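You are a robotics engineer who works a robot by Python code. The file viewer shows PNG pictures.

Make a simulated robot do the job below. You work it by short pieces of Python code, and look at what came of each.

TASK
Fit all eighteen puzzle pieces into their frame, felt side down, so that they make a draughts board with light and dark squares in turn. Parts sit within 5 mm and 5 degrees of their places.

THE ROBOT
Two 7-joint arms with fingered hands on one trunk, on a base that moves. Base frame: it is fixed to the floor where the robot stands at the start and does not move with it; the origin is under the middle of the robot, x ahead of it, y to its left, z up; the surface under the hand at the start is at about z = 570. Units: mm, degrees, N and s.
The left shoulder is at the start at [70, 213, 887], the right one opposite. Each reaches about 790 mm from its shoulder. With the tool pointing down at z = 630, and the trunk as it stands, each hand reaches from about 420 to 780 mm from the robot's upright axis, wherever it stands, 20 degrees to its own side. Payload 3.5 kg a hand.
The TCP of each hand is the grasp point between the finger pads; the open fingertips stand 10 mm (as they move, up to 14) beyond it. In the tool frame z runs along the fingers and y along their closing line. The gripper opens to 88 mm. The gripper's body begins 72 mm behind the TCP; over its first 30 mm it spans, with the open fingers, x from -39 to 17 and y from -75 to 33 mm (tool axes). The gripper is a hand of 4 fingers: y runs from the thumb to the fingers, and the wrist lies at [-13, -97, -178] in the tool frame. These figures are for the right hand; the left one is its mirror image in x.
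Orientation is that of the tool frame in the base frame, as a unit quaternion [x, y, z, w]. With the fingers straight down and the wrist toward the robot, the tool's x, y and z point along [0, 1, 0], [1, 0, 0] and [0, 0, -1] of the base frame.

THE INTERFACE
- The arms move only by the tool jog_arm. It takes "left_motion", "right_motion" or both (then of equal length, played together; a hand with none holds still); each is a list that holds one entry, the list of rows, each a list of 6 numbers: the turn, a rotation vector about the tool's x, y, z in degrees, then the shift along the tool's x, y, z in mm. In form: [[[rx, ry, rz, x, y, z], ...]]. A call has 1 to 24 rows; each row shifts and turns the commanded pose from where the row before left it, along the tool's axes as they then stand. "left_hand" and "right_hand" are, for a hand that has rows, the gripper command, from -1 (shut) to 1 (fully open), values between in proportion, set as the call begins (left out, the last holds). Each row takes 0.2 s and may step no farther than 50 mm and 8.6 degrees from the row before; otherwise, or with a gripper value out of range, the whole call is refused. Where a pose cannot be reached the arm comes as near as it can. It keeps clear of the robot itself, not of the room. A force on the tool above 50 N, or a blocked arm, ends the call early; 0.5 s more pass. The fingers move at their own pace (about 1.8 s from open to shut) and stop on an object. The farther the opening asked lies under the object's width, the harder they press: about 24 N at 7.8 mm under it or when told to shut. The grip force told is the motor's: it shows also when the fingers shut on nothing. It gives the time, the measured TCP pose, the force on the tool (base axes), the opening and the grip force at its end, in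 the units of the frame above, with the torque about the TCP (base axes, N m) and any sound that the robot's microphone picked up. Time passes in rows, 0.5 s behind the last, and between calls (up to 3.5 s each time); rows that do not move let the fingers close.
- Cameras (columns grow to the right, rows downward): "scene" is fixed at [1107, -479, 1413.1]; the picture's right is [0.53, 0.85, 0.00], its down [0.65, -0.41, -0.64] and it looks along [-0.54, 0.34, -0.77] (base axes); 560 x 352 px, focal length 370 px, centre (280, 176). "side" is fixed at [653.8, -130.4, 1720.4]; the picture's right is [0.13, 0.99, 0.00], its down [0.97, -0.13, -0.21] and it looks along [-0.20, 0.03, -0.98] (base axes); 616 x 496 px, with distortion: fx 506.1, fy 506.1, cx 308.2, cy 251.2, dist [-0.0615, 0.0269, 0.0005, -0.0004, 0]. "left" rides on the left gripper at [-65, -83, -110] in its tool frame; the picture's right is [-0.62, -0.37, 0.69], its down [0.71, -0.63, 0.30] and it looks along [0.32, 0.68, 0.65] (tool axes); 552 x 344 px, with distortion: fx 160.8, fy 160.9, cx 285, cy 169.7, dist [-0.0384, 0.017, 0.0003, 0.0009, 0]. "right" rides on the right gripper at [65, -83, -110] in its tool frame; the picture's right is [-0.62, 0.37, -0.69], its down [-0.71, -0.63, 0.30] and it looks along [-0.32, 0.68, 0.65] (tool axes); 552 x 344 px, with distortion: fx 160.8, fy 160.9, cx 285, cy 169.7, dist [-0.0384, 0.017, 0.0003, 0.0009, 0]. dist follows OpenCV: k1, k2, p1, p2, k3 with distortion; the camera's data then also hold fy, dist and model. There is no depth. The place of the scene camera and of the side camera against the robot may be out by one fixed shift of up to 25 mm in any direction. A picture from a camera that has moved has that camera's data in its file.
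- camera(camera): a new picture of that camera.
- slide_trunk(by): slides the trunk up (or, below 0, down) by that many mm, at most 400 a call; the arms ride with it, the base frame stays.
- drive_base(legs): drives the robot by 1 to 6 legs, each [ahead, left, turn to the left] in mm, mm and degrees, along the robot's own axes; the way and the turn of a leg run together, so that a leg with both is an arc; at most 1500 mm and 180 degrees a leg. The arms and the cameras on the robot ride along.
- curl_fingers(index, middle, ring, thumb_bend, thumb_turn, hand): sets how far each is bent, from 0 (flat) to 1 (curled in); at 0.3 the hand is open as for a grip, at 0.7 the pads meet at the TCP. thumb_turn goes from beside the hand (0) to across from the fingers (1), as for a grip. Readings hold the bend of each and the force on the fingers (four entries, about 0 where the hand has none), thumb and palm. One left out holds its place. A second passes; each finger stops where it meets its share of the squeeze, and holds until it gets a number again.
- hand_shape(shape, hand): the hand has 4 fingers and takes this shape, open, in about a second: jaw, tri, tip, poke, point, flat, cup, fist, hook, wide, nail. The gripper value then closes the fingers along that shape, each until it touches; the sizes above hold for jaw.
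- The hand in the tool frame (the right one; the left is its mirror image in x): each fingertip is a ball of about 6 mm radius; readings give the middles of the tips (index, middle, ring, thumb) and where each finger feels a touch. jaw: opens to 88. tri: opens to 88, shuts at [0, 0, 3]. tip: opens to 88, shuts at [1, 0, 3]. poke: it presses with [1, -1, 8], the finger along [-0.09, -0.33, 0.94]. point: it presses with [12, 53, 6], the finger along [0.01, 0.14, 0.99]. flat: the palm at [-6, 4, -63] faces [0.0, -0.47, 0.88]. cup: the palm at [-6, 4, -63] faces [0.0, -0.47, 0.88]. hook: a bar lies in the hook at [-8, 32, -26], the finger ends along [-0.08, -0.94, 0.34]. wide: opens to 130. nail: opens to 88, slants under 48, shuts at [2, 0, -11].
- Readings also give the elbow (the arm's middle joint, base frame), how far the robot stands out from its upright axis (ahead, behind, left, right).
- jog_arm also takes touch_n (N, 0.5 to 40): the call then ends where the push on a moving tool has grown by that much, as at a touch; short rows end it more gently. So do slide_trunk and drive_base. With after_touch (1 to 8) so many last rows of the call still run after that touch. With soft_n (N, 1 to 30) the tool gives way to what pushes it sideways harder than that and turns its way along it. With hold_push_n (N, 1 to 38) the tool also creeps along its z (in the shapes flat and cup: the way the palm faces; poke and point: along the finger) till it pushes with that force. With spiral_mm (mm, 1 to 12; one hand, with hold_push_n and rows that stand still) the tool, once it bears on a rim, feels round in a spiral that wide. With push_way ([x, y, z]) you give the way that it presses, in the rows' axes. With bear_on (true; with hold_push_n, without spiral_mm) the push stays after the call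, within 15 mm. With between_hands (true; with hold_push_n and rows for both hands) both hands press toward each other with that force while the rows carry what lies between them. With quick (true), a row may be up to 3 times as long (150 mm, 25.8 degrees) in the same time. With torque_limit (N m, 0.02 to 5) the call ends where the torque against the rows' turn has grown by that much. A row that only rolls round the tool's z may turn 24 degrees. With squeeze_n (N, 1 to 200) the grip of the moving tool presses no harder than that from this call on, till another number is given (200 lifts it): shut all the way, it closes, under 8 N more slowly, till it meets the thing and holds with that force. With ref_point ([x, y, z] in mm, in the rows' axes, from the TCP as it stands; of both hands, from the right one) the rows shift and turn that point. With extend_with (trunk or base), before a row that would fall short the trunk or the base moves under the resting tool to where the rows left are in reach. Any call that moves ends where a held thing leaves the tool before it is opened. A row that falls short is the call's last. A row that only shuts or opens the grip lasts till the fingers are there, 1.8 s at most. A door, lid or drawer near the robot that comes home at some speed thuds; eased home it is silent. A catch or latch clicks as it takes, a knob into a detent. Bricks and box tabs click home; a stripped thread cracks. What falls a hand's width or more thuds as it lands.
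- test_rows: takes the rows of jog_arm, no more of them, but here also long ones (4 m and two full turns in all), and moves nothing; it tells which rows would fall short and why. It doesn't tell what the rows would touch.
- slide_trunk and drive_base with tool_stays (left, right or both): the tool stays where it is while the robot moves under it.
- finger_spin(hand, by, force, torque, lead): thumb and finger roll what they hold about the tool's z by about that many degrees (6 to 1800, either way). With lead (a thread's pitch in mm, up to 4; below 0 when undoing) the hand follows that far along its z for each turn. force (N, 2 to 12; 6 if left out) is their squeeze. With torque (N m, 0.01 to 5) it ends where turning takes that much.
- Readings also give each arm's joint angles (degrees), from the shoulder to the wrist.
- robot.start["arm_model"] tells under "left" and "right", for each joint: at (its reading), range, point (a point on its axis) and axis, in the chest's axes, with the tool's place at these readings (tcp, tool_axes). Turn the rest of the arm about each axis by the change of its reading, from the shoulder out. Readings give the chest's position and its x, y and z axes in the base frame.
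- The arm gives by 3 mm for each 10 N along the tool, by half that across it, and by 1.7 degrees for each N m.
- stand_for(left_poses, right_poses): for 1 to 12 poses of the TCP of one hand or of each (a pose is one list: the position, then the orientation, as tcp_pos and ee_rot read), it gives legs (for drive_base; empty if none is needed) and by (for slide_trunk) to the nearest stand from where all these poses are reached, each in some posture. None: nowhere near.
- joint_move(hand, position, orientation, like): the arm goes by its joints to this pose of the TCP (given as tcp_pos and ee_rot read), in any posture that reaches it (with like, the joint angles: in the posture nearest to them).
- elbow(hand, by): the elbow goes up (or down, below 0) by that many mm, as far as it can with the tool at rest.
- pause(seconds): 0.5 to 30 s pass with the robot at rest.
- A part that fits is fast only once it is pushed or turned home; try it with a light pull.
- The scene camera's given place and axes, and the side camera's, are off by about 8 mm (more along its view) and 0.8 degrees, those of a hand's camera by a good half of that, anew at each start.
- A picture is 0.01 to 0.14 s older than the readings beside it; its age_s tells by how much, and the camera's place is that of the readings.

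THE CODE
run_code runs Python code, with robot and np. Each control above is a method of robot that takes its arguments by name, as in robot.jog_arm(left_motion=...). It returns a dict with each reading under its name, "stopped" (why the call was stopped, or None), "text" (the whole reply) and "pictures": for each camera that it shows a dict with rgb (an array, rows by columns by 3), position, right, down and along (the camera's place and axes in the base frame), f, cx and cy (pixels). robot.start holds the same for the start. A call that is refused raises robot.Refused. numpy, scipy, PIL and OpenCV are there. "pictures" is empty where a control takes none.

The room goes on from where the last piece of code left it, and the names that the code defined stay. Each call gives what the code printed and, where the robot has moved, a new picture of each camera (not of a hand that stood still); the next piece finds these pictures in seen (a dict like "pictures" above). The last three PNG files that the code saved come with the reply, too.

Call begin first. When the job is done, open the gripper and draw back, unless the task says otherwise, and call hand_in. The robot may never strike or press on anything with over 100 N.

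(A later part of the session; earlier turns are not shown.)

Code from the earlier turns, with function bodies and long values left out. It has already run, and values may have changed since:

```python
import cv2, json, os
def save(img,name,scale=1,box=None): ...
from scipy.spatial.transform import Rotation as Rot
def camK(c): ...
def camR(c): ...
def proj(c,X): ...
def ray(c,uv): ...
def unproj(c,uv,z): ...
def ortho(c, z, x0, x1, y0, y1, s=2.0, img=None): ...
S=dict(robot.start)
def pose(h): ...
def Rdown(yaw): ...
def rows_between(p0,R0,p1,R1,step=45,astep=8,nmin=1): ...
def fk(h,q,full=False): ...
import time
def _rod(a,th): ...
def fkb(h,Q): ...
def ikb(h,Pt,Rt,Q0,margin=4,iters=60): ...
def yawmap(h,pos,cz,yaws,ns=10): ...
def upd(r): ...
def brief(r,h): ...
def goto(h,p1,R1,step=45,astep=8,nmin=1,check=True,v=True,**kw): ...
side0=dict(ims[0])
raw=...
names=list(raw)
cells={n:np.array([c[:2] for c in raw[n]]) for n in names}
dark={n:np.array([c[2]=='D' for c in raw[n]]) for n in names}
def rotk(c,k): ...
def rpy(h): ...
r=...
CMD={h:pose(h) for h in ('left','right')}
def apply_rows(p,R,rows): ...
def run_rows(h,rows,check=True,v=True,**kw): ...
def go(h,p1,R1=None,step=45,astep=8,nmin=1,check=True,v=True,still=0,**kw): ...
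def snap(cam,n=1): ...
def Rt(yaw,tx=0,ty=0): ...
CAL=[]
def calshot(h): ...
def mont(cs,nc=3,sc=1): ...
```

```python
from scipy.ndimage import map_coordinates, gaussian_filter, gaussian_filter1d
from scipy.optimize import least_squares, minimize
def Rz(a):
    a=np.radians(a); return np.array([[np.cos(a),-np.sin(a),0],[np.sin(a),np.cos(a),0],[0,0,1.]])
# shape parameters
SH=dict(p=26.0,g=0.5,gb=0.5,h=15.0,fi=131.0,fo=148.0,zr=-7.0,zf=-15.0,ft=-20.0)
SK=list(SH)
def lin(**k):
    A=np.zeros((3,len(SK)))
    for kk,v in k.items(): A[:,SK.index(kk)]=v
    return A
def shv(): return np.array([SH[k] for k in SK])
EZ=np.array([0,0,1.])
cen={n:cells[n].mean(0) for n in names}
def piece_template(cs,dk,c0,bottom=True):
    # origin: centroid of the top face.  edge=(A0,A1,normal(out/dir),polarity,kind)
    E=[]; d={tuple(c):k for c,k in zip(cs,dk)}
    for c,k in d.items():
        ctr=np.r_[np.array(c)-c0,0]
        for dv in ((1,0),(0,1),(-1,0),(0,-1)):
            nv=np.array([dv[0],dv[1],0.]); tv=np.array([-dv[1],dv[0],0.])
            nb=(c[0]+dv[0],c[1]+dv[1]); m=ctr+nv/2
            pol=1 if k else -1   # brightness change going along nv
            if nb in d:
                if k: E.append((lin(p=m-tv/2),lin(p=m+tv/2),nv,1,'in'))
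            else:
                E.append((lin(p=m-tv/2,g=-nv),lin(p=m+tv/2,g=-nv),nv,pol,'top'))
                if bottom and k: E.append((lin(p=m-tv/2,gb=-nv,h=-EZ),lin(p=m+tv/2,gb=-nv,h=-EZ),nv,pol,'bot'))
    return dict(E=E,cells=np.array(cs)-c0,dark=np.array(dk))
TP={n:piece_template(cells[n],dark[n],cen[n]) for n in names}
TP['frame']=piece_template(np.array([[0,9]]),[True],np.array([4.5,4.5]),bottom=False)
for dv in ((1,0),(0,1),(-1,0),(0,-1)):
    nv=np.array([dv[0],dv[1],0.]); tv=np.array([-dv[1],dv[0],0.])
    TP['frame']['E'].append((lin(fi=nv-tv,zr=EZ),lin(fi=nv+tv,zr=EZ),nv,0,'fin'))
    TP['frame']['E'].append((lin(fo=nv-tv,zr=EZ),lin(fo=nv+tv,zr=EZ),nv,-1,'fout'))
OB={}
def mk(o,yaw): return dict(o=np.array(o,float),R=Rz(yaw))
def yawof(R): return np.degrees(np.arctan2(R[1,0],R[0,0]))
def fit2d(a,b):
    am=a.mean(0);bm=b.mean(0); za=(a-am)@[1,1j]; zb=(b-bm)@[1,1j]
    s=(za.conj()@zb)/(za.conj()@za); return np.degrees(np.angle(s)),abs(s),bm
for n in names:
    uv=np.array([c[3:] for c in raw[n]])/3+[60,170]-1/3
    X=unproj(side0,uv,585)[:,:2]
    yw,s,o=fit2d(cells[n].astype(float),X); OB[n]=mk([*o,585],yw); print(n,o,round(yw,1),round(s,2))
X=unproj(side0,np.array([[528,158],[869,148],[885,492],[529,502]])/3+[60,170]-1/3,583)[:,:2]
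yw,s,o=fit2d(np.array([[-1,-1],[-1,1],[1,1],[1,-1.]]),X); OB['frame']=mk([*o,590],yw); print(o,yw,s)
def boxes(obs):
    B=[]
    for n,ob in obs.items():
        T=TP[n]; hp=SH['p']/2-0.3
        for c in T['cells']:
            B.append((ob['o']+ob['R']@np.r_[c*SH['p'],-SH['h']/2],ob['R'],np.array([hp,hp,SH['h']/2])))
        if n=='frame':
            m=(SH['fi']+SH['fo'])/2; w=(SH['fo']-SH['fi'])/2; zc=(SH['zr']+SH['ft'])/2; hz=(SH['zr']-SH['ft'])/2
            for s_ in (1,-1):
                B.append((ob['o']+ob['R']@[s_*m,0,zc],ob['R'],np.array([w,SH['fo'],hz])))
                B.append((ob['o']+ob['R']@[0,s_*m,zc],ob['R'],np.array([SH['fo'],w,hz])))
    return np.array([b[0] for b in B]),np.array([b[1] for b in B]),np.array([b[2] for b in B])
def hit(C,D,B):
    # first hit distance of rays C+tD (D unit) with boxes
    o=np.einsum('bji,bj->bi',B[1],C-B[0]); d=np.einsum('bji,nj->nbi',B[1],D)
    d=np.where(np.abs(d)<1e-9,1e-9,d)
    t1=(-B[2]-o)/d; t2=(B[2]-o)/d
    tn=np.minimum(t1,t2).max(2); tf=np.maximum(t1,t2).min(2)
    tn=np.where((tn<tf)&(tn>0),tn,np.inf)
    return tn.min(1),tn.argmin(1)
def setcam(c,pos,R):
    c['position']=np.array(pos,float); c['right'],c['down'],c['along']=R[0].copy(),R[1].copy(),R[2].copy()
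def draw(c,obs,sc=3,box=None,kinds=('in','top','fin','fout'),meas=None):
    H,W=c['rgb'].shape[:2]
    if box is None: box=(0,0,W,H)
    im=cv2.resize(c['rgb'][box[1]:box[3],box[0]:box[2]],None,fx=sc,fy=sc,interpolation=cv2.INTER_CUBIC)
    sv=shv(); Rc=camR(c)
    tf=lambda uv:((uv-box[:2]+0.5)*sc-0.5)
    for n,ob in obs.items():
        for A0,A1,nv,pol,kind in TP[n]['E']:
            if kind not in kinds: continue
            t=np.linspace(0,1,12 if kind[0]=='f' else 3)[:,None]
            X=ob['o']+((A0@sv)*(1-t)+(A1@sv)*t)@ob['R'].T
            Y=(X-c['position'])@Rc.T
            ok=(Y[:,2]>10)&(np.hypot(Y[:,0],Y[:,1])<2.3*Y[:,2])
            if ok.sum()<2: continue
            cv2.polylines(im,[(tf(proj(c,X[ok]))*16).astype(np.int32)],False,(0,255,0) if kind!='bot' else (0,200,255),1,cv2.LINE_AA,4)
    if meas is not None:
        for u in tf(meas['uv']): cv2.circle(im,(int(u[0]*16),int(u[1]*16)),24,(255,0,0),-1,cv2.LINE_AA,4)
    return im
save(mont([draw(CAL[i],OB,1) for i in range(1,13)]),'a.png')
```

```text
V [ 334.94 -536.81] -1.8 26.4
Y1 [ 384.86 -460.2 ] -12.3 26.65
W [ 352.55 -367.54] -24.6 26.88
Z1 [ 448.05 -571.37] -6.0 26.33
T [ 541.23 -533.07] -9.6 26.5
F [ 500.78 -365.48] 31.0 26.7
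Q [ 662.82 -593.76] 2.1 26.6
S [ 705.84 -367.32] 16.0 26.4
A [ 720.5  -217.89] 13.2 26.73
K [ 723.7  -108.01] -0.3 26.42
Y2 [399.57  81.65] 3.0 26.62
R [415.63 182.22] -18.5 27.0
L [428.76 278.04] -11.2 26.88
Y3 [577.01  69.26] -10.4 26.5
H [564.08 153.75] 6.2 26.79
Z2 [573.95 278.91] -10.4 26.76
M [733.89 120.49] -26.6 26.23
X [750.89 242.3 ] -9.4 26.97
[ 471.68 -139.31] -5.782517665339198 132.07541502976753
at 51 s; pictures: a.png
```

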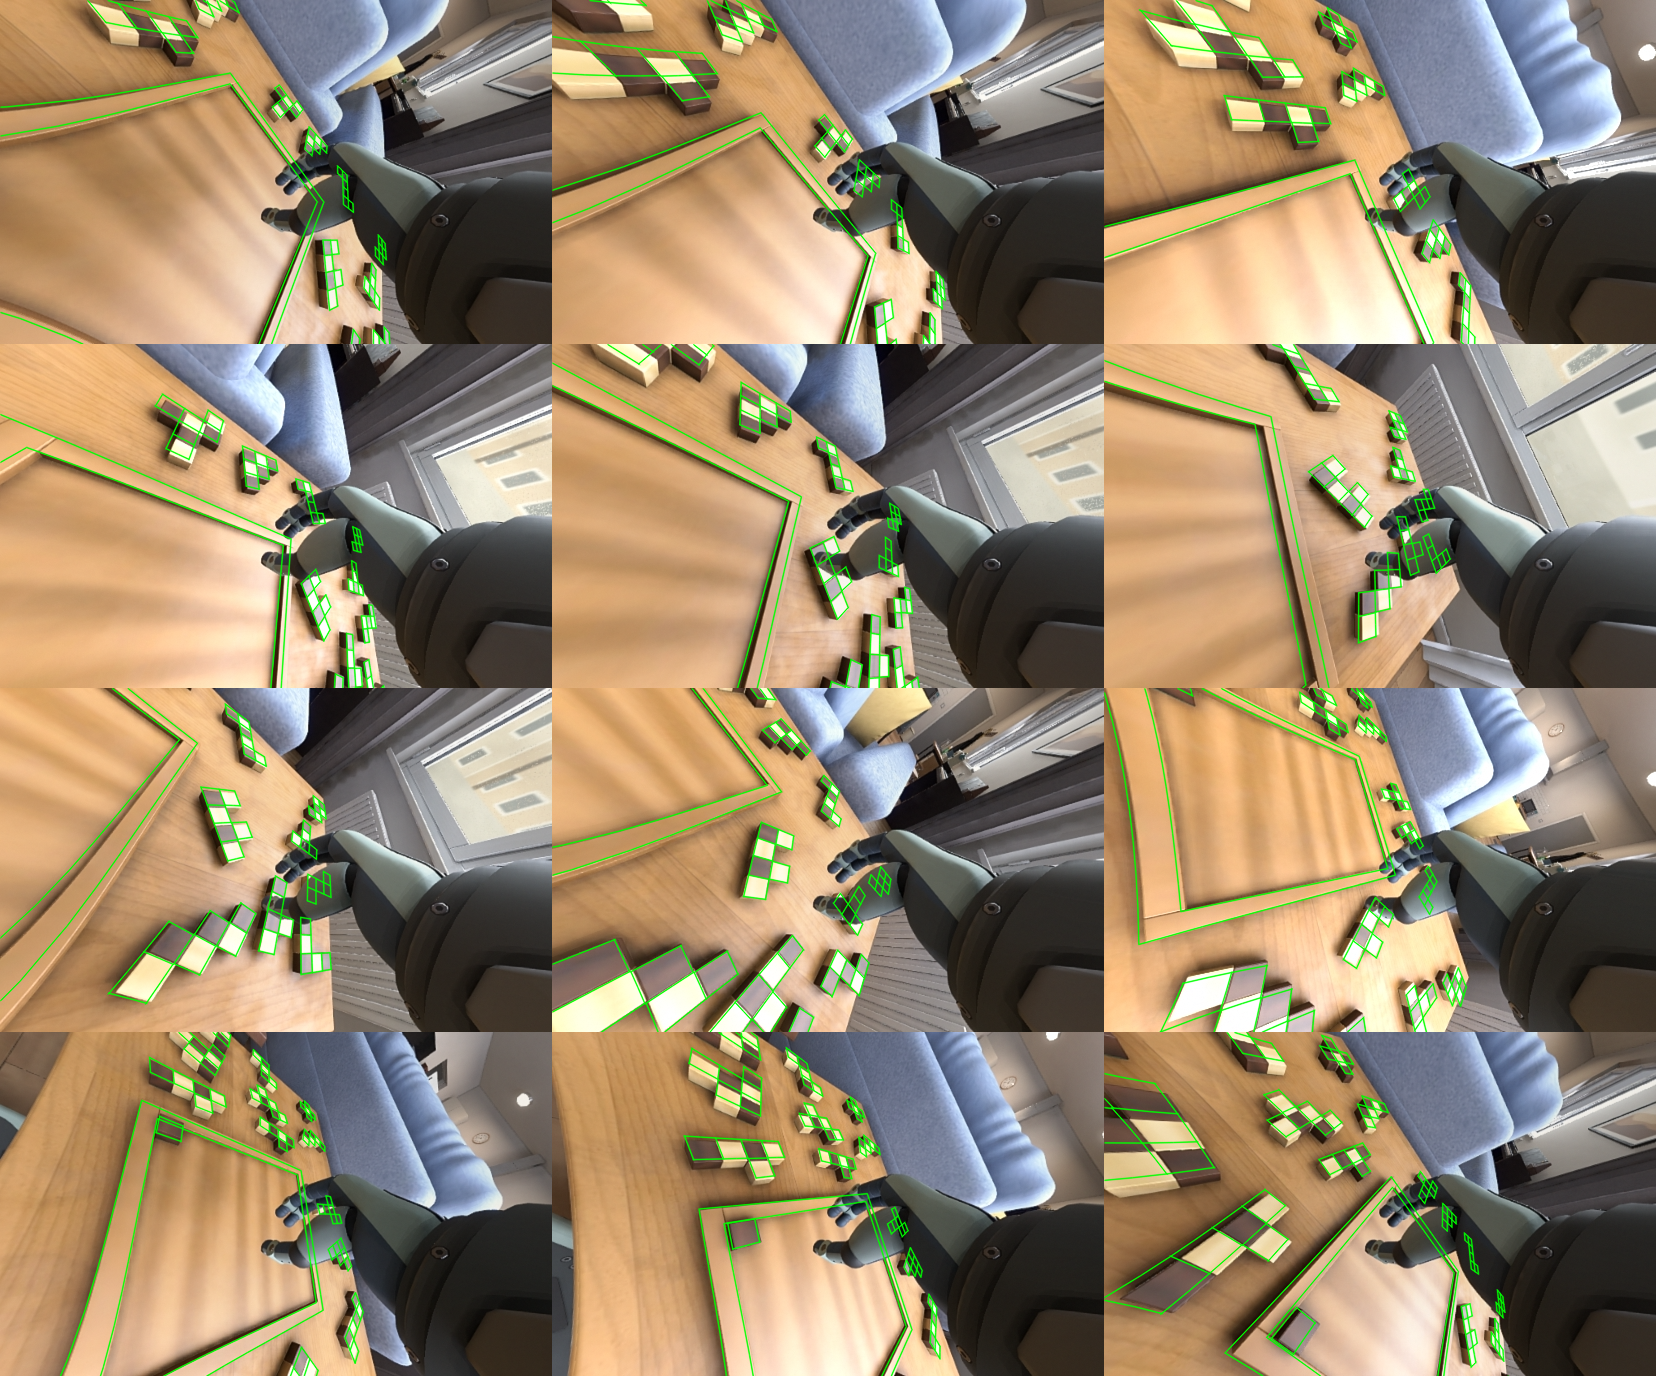

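```python
def handmask(c,grow=3):
    H,W=c['rgb'].shape[:2]; m=np.zeros((H,W),np.uint8)
    if c['name'] not in('right','left'): 
        return c.get('mask',m)
    fx=(lambda p:np.array(p,float)) if c['name']=='right' else (lambda p:np.array(p,float)*[-1,1]+[578,-2])
    body=[(302,152),(345,139),(388,154),(445,181),(600,160),(600,360),(418,350),(392,295),(355,258),(348,224),(310,239),(292,228),(298,200),(310,185),(300,175)]
    cv2.fillPoly(m,[fx(body).astype(np.int32)],1)
    gap=c.get('gap',25.); s=np.clip((gap-25)/63,-0.45,1)
    th=np.array([268,215])+s*np.array([-17,36]); i1=np.array([281,180])+s*np.array([12,-17]); i2=np.array([290,189])+s*np.array([9,-17])
    L=lambda a,b,w:cv2.line(m,tuple(map(int,fx(a))),tuple(map(int,fx(b))),1,w)
    thk=th+[8,2-s*14]
    L(th,thk,17+int(max(s,0)*5)); L(thk,(305,219),24); L(i1,i1+[16,-15+s*9],14); L(i1+[16,-15+s*9],(325,152),18); L(i2,i2+[14,-13+s*8],13); L(i2+[14,-13+s*8],(330,170),15)
    if grow: m=cv2.dilate(m,cv2.getStructuringElement(cv2.MORPH_ELLIPSE,(2*grow+1,2*grow+1)))
    return m
def gray(c):
    if '_g' not in c:
        a=c['rgb'].astype(np.float32)/255
        c['_g']=(a**GAM)@np.array([.3,.4,.3],np.float32); c['_m']=handmask(c)
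    return c['_g']
GAM=1.0
def measure(c,obs,fit=None,rng_mm=4.,minpx=1.5,kinds=('in','top','bot'),occ=None,maxr=1.75,mincell=5.):
    g=gray(c); H,W=g.shape; sv=shv(); C=c['position']; Rc=camR(c)
    A=[];N=[];T=[];POL=[];KI=[];ON=[]
    for n in (fit or obs):
        ob=obs[n]
        for A0,A1,nv,pol,kind in TP[n]['E']:
            if kind not in kinds: continue
            ts=(0.25,0.5,0.75) if kind[0]!='f' else np.linspace(.08,.92,24)
            tv=(A1-A0)@sv; tv=ob['R']@tv/np.linalg.norm(tv)
            for t in ts:
                A.append(A0*(1-t)+A1*t); N.append(ob['R']@nv); T.append(tv); POL.append(pol); KI.append(kind); ON.append(n)
    A=np.array(A);N=np.array(N);T=np.array(T);POL=np.array(POL);KI=np.array(KI);ON=np.array(ON)
    O=np.array([obs[n]['o'] for n in ON]); Ro=np.array([obs[n]['R'] for n in ON])
    X=O+np.einsum('nij,nj->ni',Ro,A@sv)
    Y=(X-C)@Rc.T; dist=np.linalg.norm(X-C,axis=1); D=(X-C)/dist[:,None]
    ok=(Y[:,2]>15)&(np.hypot(Y[:,0],Y[:,1])<maxr*Y[:,2])
    uv=proj(c,X); ok&=(uv[:,0]>5)&(uv[:,0]<W-6)&(uv[:,1]>5)&(uv[:,1]<H-6)
    tt=proj(c,X+T)-uv; tl=np.linalg.norm(tt,axis=1); tt/=tl[:,None]+1e-9
    nn=np.c_[-tt[:,1],tt[:,0]]; sc=((proj(c,X+N)-uv)*nn).sum(1); nn*=np.sign(sc)[:,None]; sc=np.abs(sc)   # px per mm
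    ok&=(sc*SH['p']>mincell)&(tl*SH['p']>mincell)
    sidew=((proj(c,X-EZ*SH['h'])-uv)*nn).sum(1)     # px width of visible side face (>0 visible)
    ok&=~((KI=='top')&(sidew>0.7))
    ok&=~((KI=='bot')&(sidew<1.5))
    idx=np.where(ok)[0]
    if len(idx)==0: return None
    ok2=c['_m'][uv[idx,1].round().astype(int),uv[idx,0].round().astype(int)]==0
    idx=idx[ok2]
    if len(idx)==0: return None
    B=boxes(occ or obs)
    Xt=X[idx]+EZ*0.3+N[idx]*np.where(KI[idx]=='bot',0.8,0)[:,None]
    dd=np.linalg.norm(Xt-C,axis=1); th,_=hit(C,(Xt-C)/dd[:,None],B)
    vis=th>dd-1.0
    # for outline edges the background must be free of other boxes nearby
    Xo=X[idx]+N[idx]*(2.5/sc[idx])[:,None]; d2=np.linalg.norm(Xo-C,axis=1); t2,_=hit(C,(Xo-C)/d2[:,None],B)
    vis&=(KI[idx]=='in')|np.isinf(t2)|np.char.startswith(KI[idx],'f')
    idx=idx[vis]
    if len(idx)==0: return None
    rp=np.clip(rng_mm*sc[idx],minpx,14); rp=np.minimum(rp,np.maximum(sc[idx]*SH['p']*0.45,minpx))
    st=0.25; M=int(np.ceil((rp.max()+3)/st)); s=np.arange(-M,M+1)*st
    tw=np.linspace(-1,1,5)[None,:]*(tl[idx]*SH['p']*0.1)[:,None]
    Pp=uv[idx,None,None,:]+s[None,:,None,None]*nn[idx,None,None,:]+tw[:,None,:,None]*tt[idx,None,None,:]
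    prof=map_coordinates(g,[Pp[...,1],Pp[...,0]],order=3,mode='nearest').mean(2)
    dp=gaussian_filter1d(prof,0.6/st,axis=1,order=1)/st
    pol=POL[idx][:,None]; dp=np.where(pol==0,np.abs(dp),dp*pol)
    dm=np.where(np.abs(s)[None]<=rp[:,None],dp,-9); j=dm.argmax(1); ar=np.arange(len(idx))
    a,b,c_=dp[ar,j-1],dp[ar,j],dp[ar,j+1]
    good=(b>=a)&(b>=c_)&(b>np.where(KI[idx]=='in',0.06,0.035)*(1 if 'fin' not in kinds else 0.6))
    off=s[j]+st*0.5*(a-c_)/np.minimum(a-2*b+c_,-1e-9)
    idx=idx[good];off=off[good];b=b[good]
    if len(idx)==0: return None
    w=np.where(KI[idx]=='in',1.,0.6)*np.clip(b/0.12,0.3,1)/np.sqrt(1+(sc[idx]*0.8)**2)
    return dict(A=A[idx],on=ON[idx],uv=uv[idx]+off[:,None]*nn[idx],nn=nn[idx],pol=POL[idx],kind=KI[idx],w=w,sc=sc[idx],st=b)
def resid(c,obs,m,bias=0.):
    O=np.array([obs[n]['o'] for n in m['on']]); Ro=np.array([obs[n]['R'] for n in m['on']])
    X=O+np.einsum('nij,nj->ni',Ro,m['A']@shv()); uv=proj(c,X)
    r=((uv-m['uv'])*m['nn']).sum(1)-bias*m['pol']
    G_=np.stack([((proj(c,X+e*0.05)-uv)*m['nn']).sum(1)/0.05 for e in np.eye(3)],1)
    return r,G_,X,O,Ro
BIAS={'right':0.,'left':0.,'side':0.,'scene':0.}
def BA(views,obs,rng_mm,free_sh=('p','g','gb','h'),kinds=('in','top','bot'),its=3,csig=(5,0.6),minpx=1.5,rs=0.4):
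    ms=[measure(c,obs,None,rng_mm,minpx,kinds) for c in views]
    on=list(obs); no=len(on); bk=list(BIAS)
    i_o=6*len(views); i_z=i_o+3*no; i_s=i_z+2; i_b=i_s+len(SK); NP=i_b+4
    for it in range(its):
        Hh=np.zeros((NP,NP)); gg=np.zeros(NP); rr=[]
        for vi,(c,m) in enumerate(zip(views,ms)):
            if m is not None:
                r,G_,X,O,Ro=resid(c,obs,m,BIAS[c['name']]); n=len(r); J=np.zeros((n,NP)); ar=np.arange(n)
                J[:,6*vi:6*vi+3]=-G_; J[:,6*vi+3:6*vi+6]=-np.cross(X-c['position'],G_)*np.pi/180
                oi=np.array([on.index(x) for x in m['on']])
                J[ar,i_o+3*oi]=G_[:,0]; J[ar,i_o+3*oi+1]=G_[:,1]; J[ar,i_o+3*oi+2]=np.cross(X-O,G_)[:,2]*np.pi/180
                J[ar,i_z+(m['on']=='frame')]=G_[:,2]
                J[:,i_s:i_b]=np.einsum('ni,nij,njk->nk',G_,Ro,m['A']); J[:,i_b+bk.index(c['name'])]=-m['pol']
                rw=r*m['w']; w2=m['w']**2/(1+(rw/rs)**2)/0.25**2
                Hh+=J.T@(J*w2[:,None]); gg+=J.T@(r*w2); rr.append(np.median(np.abs(r)))
            else: rr.append(-1)
            p0,R0=c['prior']; sg=csig if c['name'] in('left','right') else (20,1.)
            e=np.r_[c['position']-p0,np.degrees(Rot.from_matrix(camR(c).T@R0).as_rotvec())]; wv=1/np.repeat(sg,3)**2
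            k=np.arange(6*vi,6*vi+6); Hh[k,k]+=wv; gg[k]+=wv*e
        k=np.arange(i_o,NP); Hh[k,k]+=1e-2
        for j,s_ in enumerate(SK):
            if s_ not in free_sh: Hh[i_s+j,i_s+j]+=1e12
        d=-np.linalg.solve(Hh,gg)
        for vi,c in enumerate(views):
            dR=Rot.from_rotvec(np.radians(d[6*vi+3:6*vi+6])).as_matrix(); setcam(c,c['position']+d[6*vi:6*vi+3],camR(c)@dR.T)
        for j,n in enumerate(on):
            obs[n]['o']=obs[n]['o']+[d[i_o+3*j],d[i_o+3*j+1],d[i_z+(n=='frame')]]; obs[n]['R']=Rz(d[i_o+3*j+2])@obs[n]['R']
        for j,s_ in enumerate(SK): SH[s_]+=float(d[i_s+j])
        for j,b in enumerate(bk): BIAS[b]+=float(d[i_b+j])
    print('rng',rng_mm,'med',np.array(rr),{k:round(SH[k],2) for k in free_sh},'z',obs['V']['o'][2].round(2),obs['frame']['o'][2].round(2),{k:round(v,2) for k,v in BIAS.items()})
    return ms
side0['name']='side'
scene0=dict(robot.start['pictures']['scene']); scene0['name']='scene'
for c in CAL+[side0,scene0]:
    c.setdefault('prior',(c['position'].copy(),camR(c)))
SH['p']=26.5
t0=time.time()
for rg in (9,7,5,3,2,1.5): ms=BA(CAL+[side0],OB,rg,rs=max(0.4,rg/4))
print(time.time()-t0,[0 if m is None else len(m['w']) for m in ms])
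save(mont([draw(CAL[i],OB,1) for i in range(1,13)]),'a.png')
```

```text
rng 9 med [0.1  0.11 0.14 0.12 0.16 0.15 0.19 0.17 0.14 0.13 0.1  0.09 0.13 0.12 0.1 ] {'p': 26.16, 'g': 0.39, 'gb': 0.59, 'h': 17.26} z 581.18 593.09 {'right': 0.02, 'left': 0.0, 'side': -0.0, 'scene': 0.0}
rng 7 med [0.1  0.1  0.12 0.1  0.11 0.12 0.15 0.15 0.14 0.13 0.09 0.1  0.1  0.11 0.1 ] {'p': 26.14, 'g': 0.44, 'gb': 0.74, 'h': 17.39} z 581.55 593.02 {'right': 0.01, 'left': 0.0, 'side': 0.01, 'scene': 0.0}
rng 5 med [0.1  0.1  0.11 0.11 0.11 0.11 0.15 0.16 0.13 0.14 0.09 0.1  0.1  0.11 0.09] {'p': 26.13, 'g': 0.43, 'gb': 0.84, 'h': 17.44} z 581.72 593.18 {'right': 0.0, 'left': 0.0, 'side': 0.0, 'scene': 0.0}
rng 3 med [0.1  0.1  0.11 0.1  0.1  0.11 0.15 0.16 0.13 0.14 0.09 0.09 0.1  0.11 0.09] {'p': 26.13, 'g': 0.43, 'gb': 0.84, 'h': 17.44} z 581.75 593.18 {'right': 0.0, 'left': 0.0, 'side': 0.0, 'scene': 0.0}
rng 2 med [0.1  0.1  0.11 0.1  0.11 0.1  0.15 0.16 0.13 0.14 0.09 0.09 0.1  0.11 0.09] {'p': 26.13, 'g': 0.43, 'gb': 0.83, 'h': 17.42} z 581.75 593.12 {'right': 0.0, 'left': 0.0, 'side': 0.01, 'scene': 0.0}
rng 1.5 med [0.1  0.1  0.11 0.1  0.11 0.1  0.15 0.15 0.13 0.14 0.09 0.09 0.1  0.11 0.09] {'p': 26.13, 'g': 0.43, 'gb': 0.81, 'h': 17.42} z 581.76 592.79 {'right': 0.01, 'left': 0.0, 'side': 0.01, 'scene': 0.0}
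8.944624900817871 [272, 182, 158, 223, 172, 200, 174, 210, 246, 214, 237, 251, 267, 174, 676]
at 51 s; pictures: a.png
```

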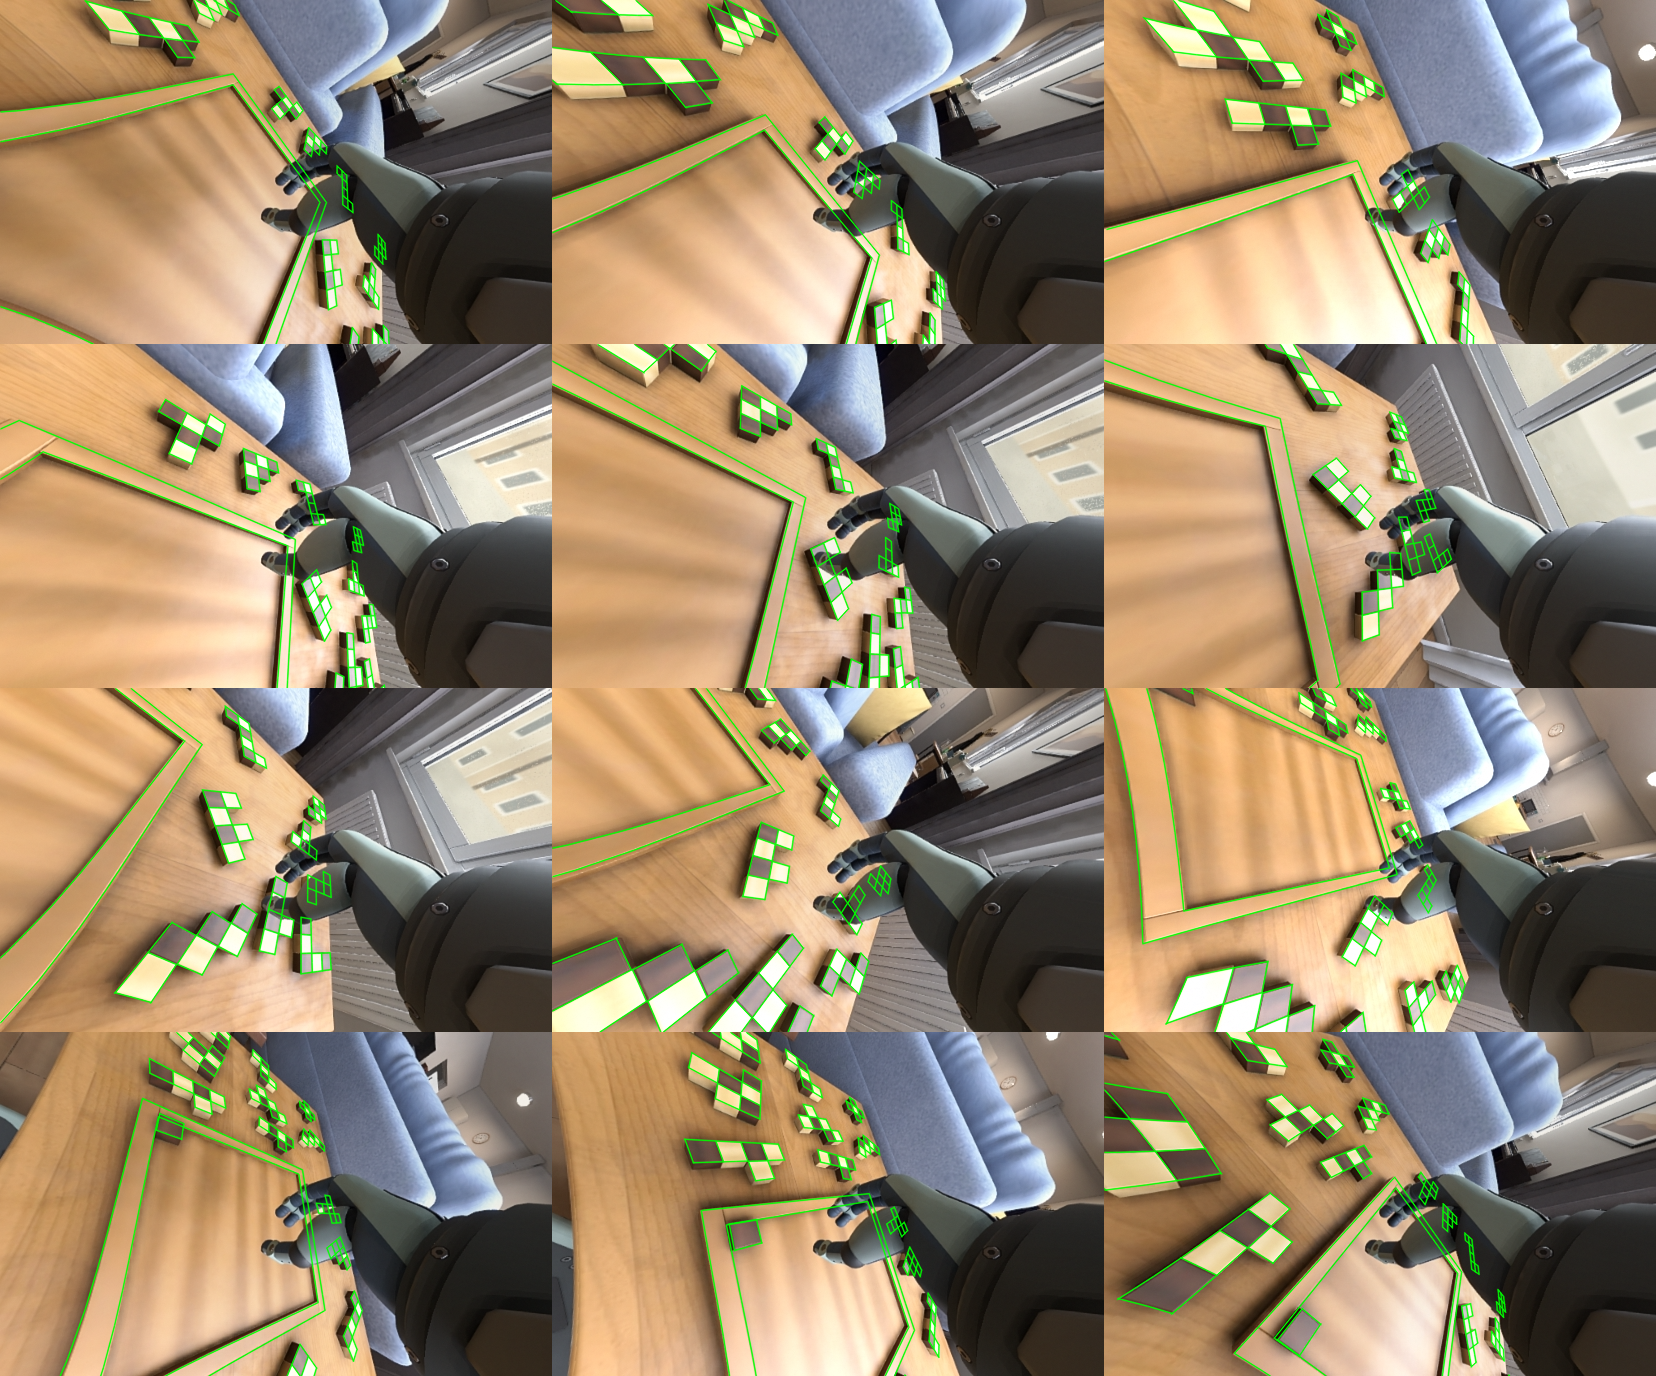

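```python
def tri(cs,uvs):
    A=np.zeros((3,3));b=np.zeros(3)
    for c,u in zip(cs,uvs):
        d=ray(c,[u])[0]; M=np.eye(3)-np.outer(d,d); A+=M; b+=M@c['position']
    X=np.linalg.solve(A,b); return X,[np.linalg.norm(proj(c,X)[0]-u).round(2) for c,u in zip(cs,uvs)]
z11=lambda p:(np.array(p)+.5)/6-.5+[110,70]; z12=lambda p:(np.array(p)+.5)/5-.5+[0,130]
for a,b in (((408,730),(868,885)),((562,705),(985,732)),((595,838),(1078,808)),((432,885),(975,965)),((228,651),(645,960)),((362,632),(770,825))):
    print(tri([CAL[11],CAL[12]],[z11(a),z12(b)]))
# hand-eye: camera pose (vision) against cmd and against measured pose
def handeye(views,key,scale=True):
    c=views[0]; pm,Rm=c['meas']; 
    t0_=Rm.T@(c['prior'][0]-pm); R0=c['prior'][1]@Rm   # rows: cam axes in tool
    def f(x):
        Rw=Rot.from_rotvec(np.radians(x[3:6])).as_matrix(); Rh=R0@Rot.from_rotvec(np.radians(x[9:12])).as_matrix(); out=[]
        for c in views:
            p,R=c[key]
            pv=Rw@(c['position']-[470,-140,580])*(1+x[12]/100)+[470,-140,580]+x[:3]; Rv=camR(c)@Rw.T
            Rtool=Rv.T@Rh; ptool=pv-Rtool@(t0_+x[6:9])
            out.append(np.r_[ptool-p,4*np.degrees(Rot.from_matrix(Rtool@R.T).as_rotvec())])
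        return np.r_[np.ravel(out),x[6:9]/5,x[9:12]/0.6,x[3:5]/0.1]
    s=least_squares(f,np.zeros(13)); 
    return s.x,f(s.x)[:6*len(views)].reshape(-1,6)/[1,1,1,4,4,4],t0_,R0
for key in ('cmd','meas'):
    x,e,t0_,R0=handeye(CAL,key); print(key,x,t0_); print(e); print(e.std(0))
```

```text
(array([355.39,   0.28, 592.79]), [np.float64(0.27), np.float64(0.37)])
(array([379.8 ,  -2.01, 591.15]), [np.float64(0.07), np.float64(0.09)])
(array([377.23, -26.2 , 593.14]), [np.float64(0.07), np.float64(0.09)])
(array([352.37, -24.24, 592.72]), [np.float64(0.22), np.float64(0.29)])
(array([338.22,  19.89, 584.97]), [np.float64(0.1), np.float64(0.17)])
(array([355.45,  18.53, 586.64]), [np.float64(0.36), np.float64(0.54)])
cmd [-1.76 -0.5   1.19 -0.13  0.14 -0.4   0.72 -3.23 -0.06 -0.42 -0.16 -0.47 -0.41] [  64.65  -82.93 -109.17]
[[ 1.28 -0.16  0.82 -0.12  0.06 -0.01]
 [ 0.21  1.15  0.66  0.04 -0.2  -0.17]
 [ 1.77 -0.96  1.43 -0.05 -0.08 -0.15]
 [ 0.39 -0.83  0.92 -0.16  0.05  0.27]
 [ 0.94  0.91  0.47  0.16  0.01 -0.14]
 [-1.12  1.52  0.33  0.06 -0.02  0.03]
 [-0.74 -0.54 -0.15  0.23 -0.19 -0.07]
 [ 0.21 -0.27 -0.78  0.3   0.14 -0.01]
 [-0.41  1.25 -0.15 -0.01  0.29  0.03]
 [ 1.23  0.05 -1.12 -0.09 -0.04 -0.  ]
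 [-0.82 -0.46  0.31  0.02 -0.04 -0.01]
 [-1.58  0.89 -0.23  0.02 -0.25  0.19]
 [-0.77  0.14  0.43 -0.07 -0.11 -0.08]
 [-0.59 -2.69 -2.94 -0.06 -0.23  0.03]]
[0.98 1.08 1.04 0.13 0.14 0.12]
meas [-2.84  1.89  0.37 -0.04  0.02 -0.06  2.01 -3.38 -0.1  -0.36 -0.12 -0.14 -0.33] [  64.65  -82.93 -109.17]
[[-0.37  0.34 -0.03  0.01 -0.01 -0.01]
 [ 1.26 -1.05 -0.15  0.09 -0.02  0.16]
 [-0.64 -0.5   0.19  0.09  0.02  0.18]
 [ 1.05 -0.05  1.32 -0.08  0.16  0.06]
 [ 0.4   0.53  0.4   0.06 -0.1   0.02]
 [ 0.83  0.73 -0.1  -0.04 -0.12  0.04]
 [ 0.17  0.22 -0.35 -0.05  0.04 -0.08]
 [-0.43 -1.13  0.18 -0.15 -0.03 -0.1 ]
 [-0.66  0.73 -0.45  0.05 -0.02 -0.13]
 [-0.3   0.59 -1.15 -0.03  0.06  0.  ]
 [ 0.47  0.22 -0.25  0.14  0.02  0.03]
 [-0.68 -0.11  0.05 -0.12 -0.03 -0.06]
 [-0.58  0.27  0.27 -0.1   0.15 -0.07]
 [-0.51 -0.79  0.05 -0.08  0.03 -0.05]]
[0.66 0.61 0.52 0.09 0.08 0.09]
at 51 s; pictures: none, as the robot has not moved
```

```python
def snap(cam,n=1):
    ims=[robot.camera(camera=cam) for i in range(n)]
    c=dict(ims[-1]['pictures'][cam])
    if n>1: c['rgb']=np.mean([i['pictures'][cam]['rgb'].astype(float) for i in ims],0).round().astype(np.uint8)
    c['name']=cam; c['nom']=(c['position'].copy(),camR(c))
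    if cam in CMD:
        c['cmd']=(CMD[cam][0].copy(),CMD[cam][1].copy()); c['meas']=pose(cam); c['q']=list(S[cam+'_joint angles']); c['gap']=S[cam+'_finger_gap']
        if cam in HE:
            p,R=nomtool(c); setcam(c,p+R@HE[cam][0],HE[cam][1]@R.T)
    elif cam in FIXED: setcam(c,*FIXED[cam])
    c['prior']=(c['position'].copy(),camR(c))
    return c
FIXED={}
for c in CAL: c['nom']=c['prior']
NOM={'right':(np.mean([c['meas'][1].T@(c['nom'][0]-c['meas'][0]) for c in CAL],0),Rot.from_matrix([c['nom'][1]@c['meas'][1] for c in CAL]).mean().as_matrix())}
print(NOM, np.std([c['meas'][1].T@(c['nom'][0]-c['meas'][0]) for c in CAL],0))
def nomtool(c):
    t,Rh=NOM[c['name']]; R=c['nom'][1].T@Rh; return c['nom'][0]-R@t,R
def vistool(c):
    t,Rh=HE[c['name']]; R=camR(c).T@Rh; return c['position']-R@t,R
x,e,t0_,R0=handeye(CAL,'meas')
HE={'right':(t0_+x[6:9],R0@Rot.from_rotvec(np.radians(x[9:12])).as_matrix())}
for p_,R_ in (([470,-160,680],Rt(0,-25,0)),([500,-200,680],Rt(0,-30,-20)),([520,-120,690],Rt(20,-35,0)),([470,-140,680],Rt(60,-20,0)),([450,-120,680],Rt(90,0,0)),([470,-200,680],Rt(45,0,20)),([470,-200,680],Rt(0,15,0)),([450,-250,680],Rt(-45,-20,0)),([440,-250,680],Rt(-90,0,0)),([420,-260,700],Rt(-110,0,0)),([460,-250,680],Rt(-45,0,-15)),([560,-400,680],Rt(-30,-20,0)),([480,-450,680],Rt(-45,0,0)),([600,-260,680],Rt(0,-15,0))):
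    try:
        go('right',p_,R_,still=4,v=False); calshot('right')
    except RuntimeError as e: print(p_,str(e)[:150])
print(len(CAL))
save(mont([draw(c,OB,1) for c in CAL[14:]][:12]),'a.png')
```

```text
{'right': (array([  64.75,  -83.17, -109.5 ]), array([[-0.62,  0.37, -0.69],
       [-0.71, -0.63,  0.3 ],
       [-0.32,  0.68,  0.65]]))} [1.15 1.08 0.75]
  meas-cmd [0.1 0.6 0. ] [ 0.27 -0.08 -0.11]
  meas-cmd [-0.4  1.2 -0.5] [ 0.17 -0.26 -0.08]
  meas-cmd [-2.2  2.9 -0.4] [ 0.22 -0.14 -0.3 ]
  meas-cmd [-1.8  1.3 -0.3] [-0.02  0.23  0.01]
  meas-cmd [-1.9  1.7  0.2] [-0.11 -0.11 -0.34]
  meas-cmd [-1.7  2.2 -0.8] [0.11 0.02 0.2 ]
  meas-cmd [-0.3  3.3 -0. ] [ 0.17 -0.22  0.06]
  meas-cmd [ 0.5  3.2 -1.7] [ 0.16 -0.26 -0.05]
  meas-cmd [ 0.2  2.6 -1.7] [ 0.11 -0.23 -0.  ]
  meas-cmd [-1.2  0.7  1. ] [ 0.02  0.11 -0.04]
  meas-cmd [-2.   1.3 -0.7] [ 0.07 -0.17  0.07]
  meas-cmd [-1.8  3.9  1. ] [ 0.33  0.01 -0.16]
  meas-cmd [-0.5  2.3 -0.3] [ 0.24 -0.27 -0.08]
  meas-cmd [-2.9  3.6 -2.2] [ 0.08 -0.36  0.01]
28
at 83 s; pictures: scene, right, side, a.png
```

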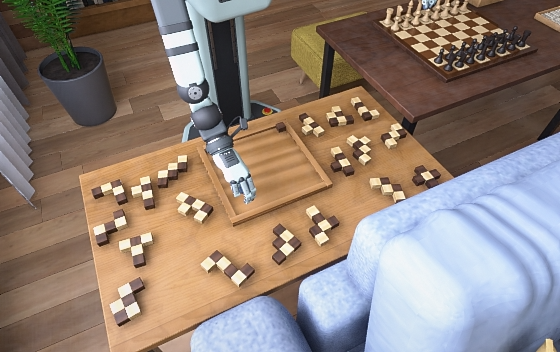

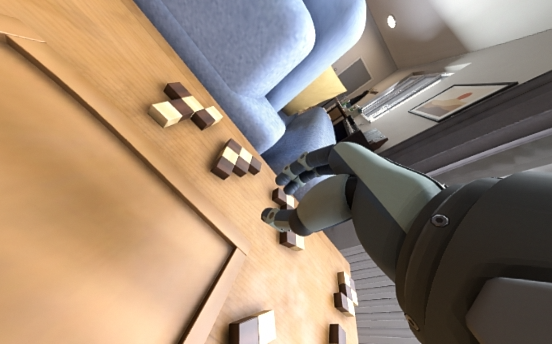

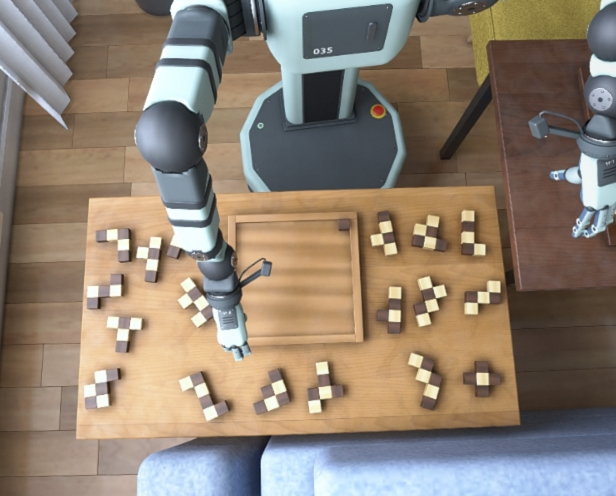

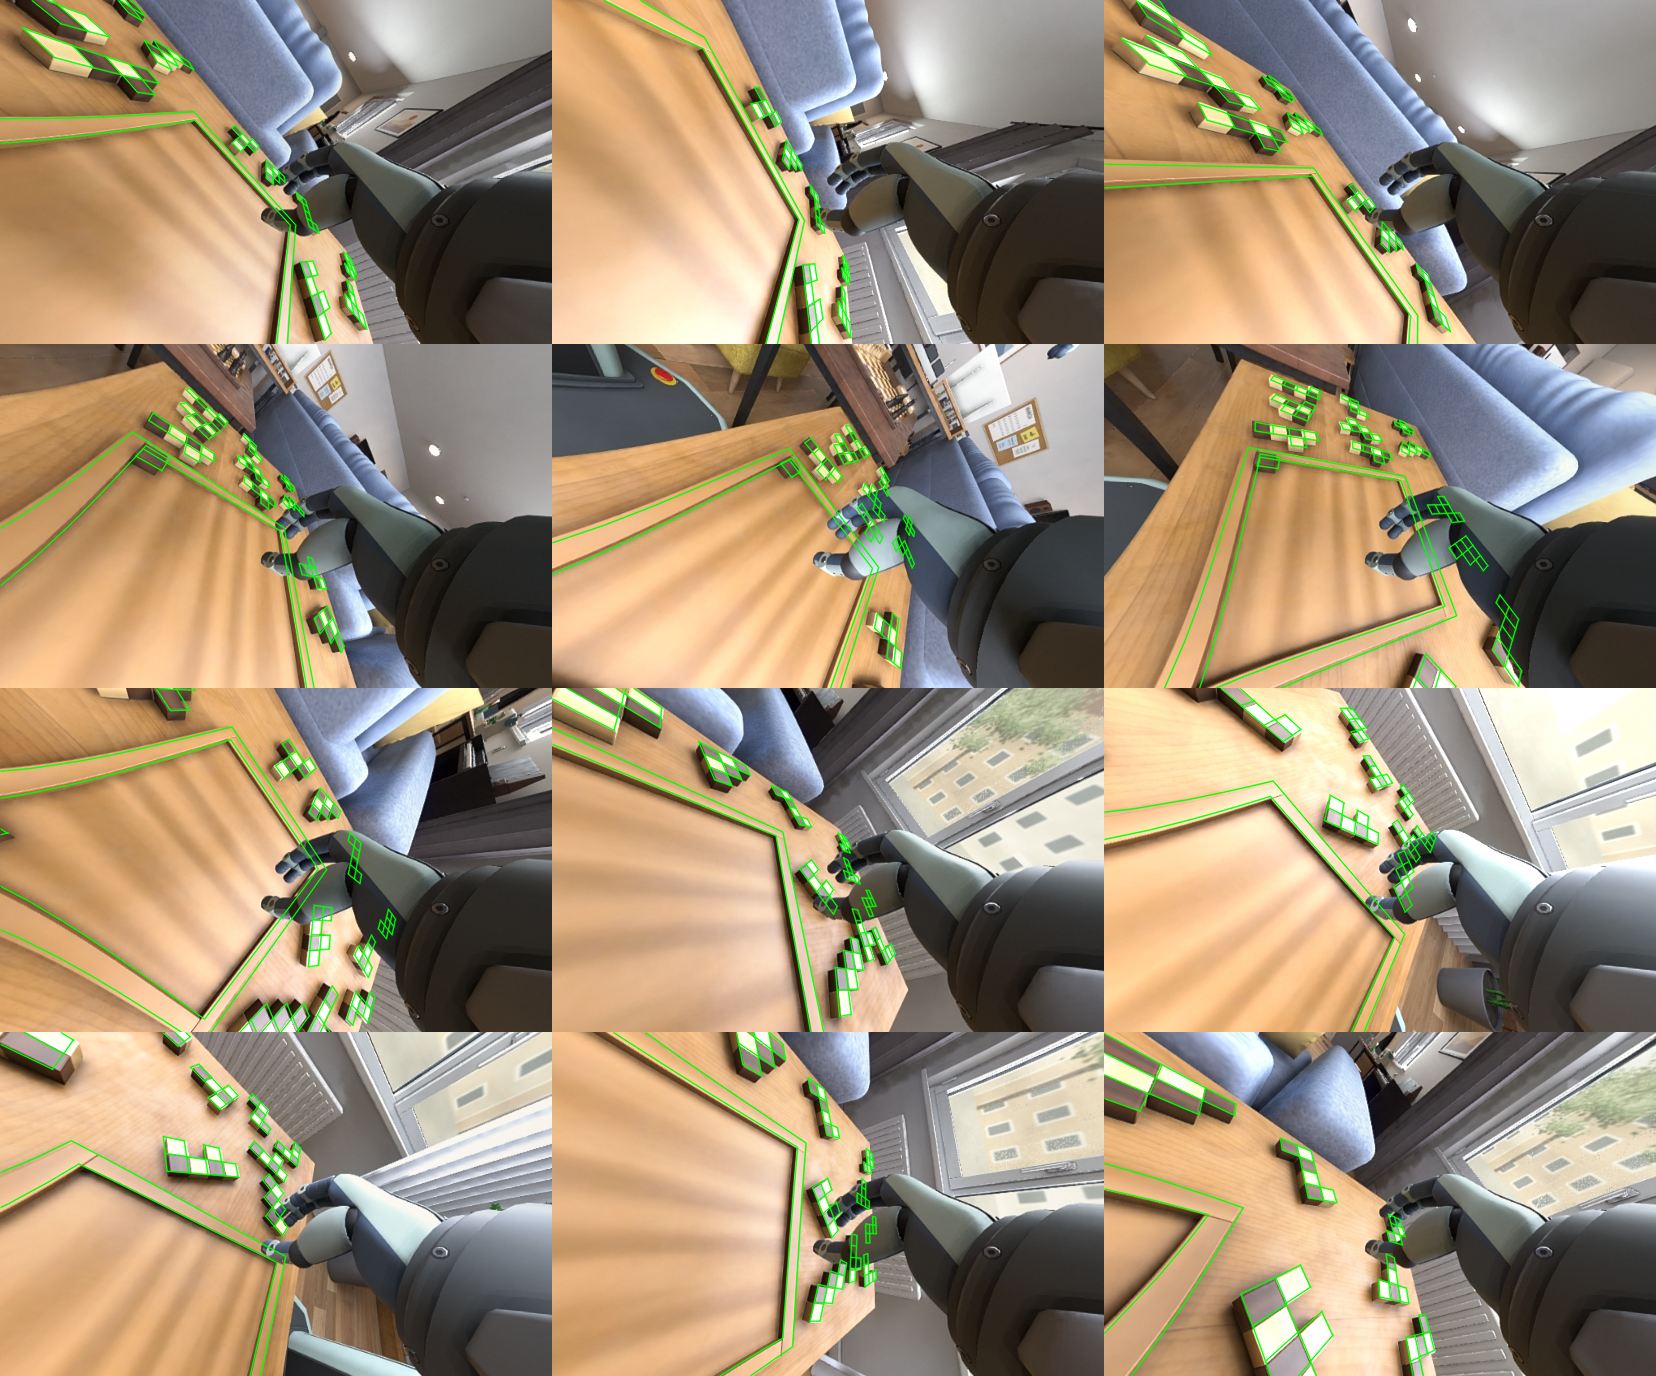

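```python
for rg in (6,4,2.5,1.5): ms=BA(CAL+[side0],OB,rg,rs=max(0.4,rg/4))
for c in CAL: c['nt']=nomtool(c)
def handeye(views,key):
    h=views[0]['name']; t0_,R0=NOM[h]
    def f(x):
        Rw=Rot.from_rotvec(np.radians(x[3:6])).as_matrix(); Rh=R0@Rot.from_rotvec(np.radians(x[9:12])).as_matrix(); out=[]
        for c in views:
            p,R=c[key]
            pv=Rw@(c['position']-[470,-140,580])*(1+x[12]/100)+[470,-140,580]+x[:3]; Rv=camR(c)@Rw.T
            Rtool=Rv.T@Rh; ptool=pv-Rtool@(t0_+x[6:9])
            out.append(np.r_[ptool-p,6*np.degrees(Rot.from_matrix(Rtool@R.T).as_rotvec())])
        return np.r_[np.ravel(out),x[6:9]/8,x[9:12]/1,x[3:5]/0.1]
    s=least_squares(f,np.zeros(13)); x=s.x
    return x,f(x)[:6*len(views)].reshape(-1,6)/[1,1,1,6,6,6],t0_+x[6:9],R0@Rot.from_rotvec(np.radians(x[9:12])).as_matrix()
for key in ('cmd','meas','nt'):
    x,e,t_,Rh=handeye(CAL,key); print(key,x,t_); print(e.std(0))
    if key=='cmd': print(e)
```

```text
rng 6 med [0.1  0.11 0.1  0.11 0.11 0.12 0.15 0.15 0.14 0.14 0.09 0.09 0.1  0.11 0.09 0.14 0.13 0.11 0.12 0.13 0.1  0.14 0.13 0.13 0.13 0.14 0.14 0.11 0.1 ] {'p': 26.08, 'g': 0.43, 'gb': 0.84, 'h': 17.46} z 582.17 593.67 {'right': 0.01, 'left': 0.0, 'side': 0.0, 'scene': 0.0}
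rng 4 med [0.1  0.1  0.1  0.1  0.11 0.11 0.16 0.15 0.14 0.14 0.09 0.1  0.11 0.11 0.09 0.15 0.11 0.12 0.09 0.1  0.11 0.12 0.13 0.12 0.11 0.13 0.14 0.11 0.09] {'p': 26.07, 'g': 0.42, 'gb': 0.82, 'h': 17.42} z 582.27 594.27 {'right': 0.0, 'left': 0.0, 'side': 0.0, 'scene': 0.0}
rng 2.5 med [0.1  0.1  0.1  0.1  0.11 0.11 0.15 0.16 0.14 0.14 0.09 0.09 0.1  0.11 0.09 0.15 0.11 0.12 0.09 0.1  0.11 0.12 0.13 0.13 0.11 0.13 0.14 0.11 0.09] {'p': 26.07, 'g': 0.42, 'gb': 0.83, 'h': 17.43} z 582.31 594.0 {'right': 0.0, 'left': 0.0, 'side': 0.01, 'scene': 0.0}
rng 1.5 med [0.1  0.1  0.1  0.1  0.11 0.11 0.15 0.15 0.14 0.14 0.09 0.1  0.1  0.11 0.09 0.14 0.11 0.12 0.09 0.1  0.11 0.12 0.13 0.12 0.11 0.12 0.13 0.1  0.09] {'p': 26.06, 'g': 0.42, 'gb': 0.82, 'h': 17.42} z 582.33 593.67 {'right': 0.01, 'left': 0.0, 'side': 0.01, 'scene': 0.0}
cmd [-1.25 -0.98  5.25 -0.12  0.18 -0.34  1.12 -3.65 -4.9  -0.38 -0.26 -0.47 -0.03] [  65.87  -86.81 -114.41]
[0.84 1.1  0.9  0.11 0.15 0.12]
[[ 1.36 -0.67  0.75 -0.12  0.09  0.03]
 [ 0.25  0.71  0.48  0.04 -0.17 -0.13]
 [ 1.96 -1.33  1.22 -0.05 -0.04 -0.11]
 [ 0.74 -0.81  0.68 -0.17  0.07  0.3 ]
 [ 0.95  0.2   0.21  0.15  0.07 -0.11]
 [-1.2   0.69  0.08  0.04  0.03  0.07]
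 [-1.44 -1.48 -0.29  0.25 -0.14 -0.02]
 [-0.21 -1.26 -0.93  0.31  0.19  0.04]
 [-0.4   0.43 -0.31 -0.02  0.33  0.07]
 [ 1.34 -0.23 -1.22 -0.09 -0.01  0.03]
 [-0.7  -0.29  0.2   0.02 -0.01  0.03]
 [-1.42  1.08 -0.31  0.01 -0.22  0.23]
 [-0.68  0.1   0.28 -0.09 -0.08 -0.05]
 [-0.56 -3.14 -3.13 -0.06 -0.2   0.07]
 [ 0.55 -0.58 -0.09  0.03  0.17 -0.19]
 [ 0.61 -1.55 -1.08  0.04 -0.13  0.14]
 [-0.25  0.62  0.62 -0.06  0.04 -0.21]
 [-0.81 -0.2   0.21  0.02  0.11 -0.02]
 [ 0.16 -0.2  -0.52  0.05 -0.1  -0.16]
 [-0.53  0.8  -0.23  0.07 -0.    0.15]
 [ 0.74  1.75  0.26  0.06 -0.23  0.04]
 [ 0.59  0.52  0.04  0.07 -0.07  0.04]
 [-0.03  0.82 -0.16 -0.11 -0.17  0.01]
 [ 0.28 -0.36  1.12 -0.12  0.2   0.05]
 [ 0.37  1.13  0.39 -0.14  0.07 -0.09]
 [-0.85  2.05  1.2   0.14  0.14 -0.18]
 [-0.34 -0.    1.38  0.18 -0.09 -0.02]
 [-0.46  1.23 -0.85 -0.05 -0.27  0.05]]
meas [-2.44  0.6   5.31 -0.03  0.04 -0.11  0.87 -3.72 -4.93 -0.33 -0.23 -0.2  -0.29] [  65.62  -86.89 -114.43]
[0.75 0.74 0.65 0.09 0.08 0.1 ]
nt [-2.6  -0.64  4.73 -0.05  0.03 -0.11  0.2  -3.98 -4.5  -0.32 -0.2  -0.19 -0.2 ] [  64.95  -87.15 -114.  ]
[0.48 0.64 0.53 0.06 0.08 0.08]
at 83 s; pictures: none, as the robot has not moved
```

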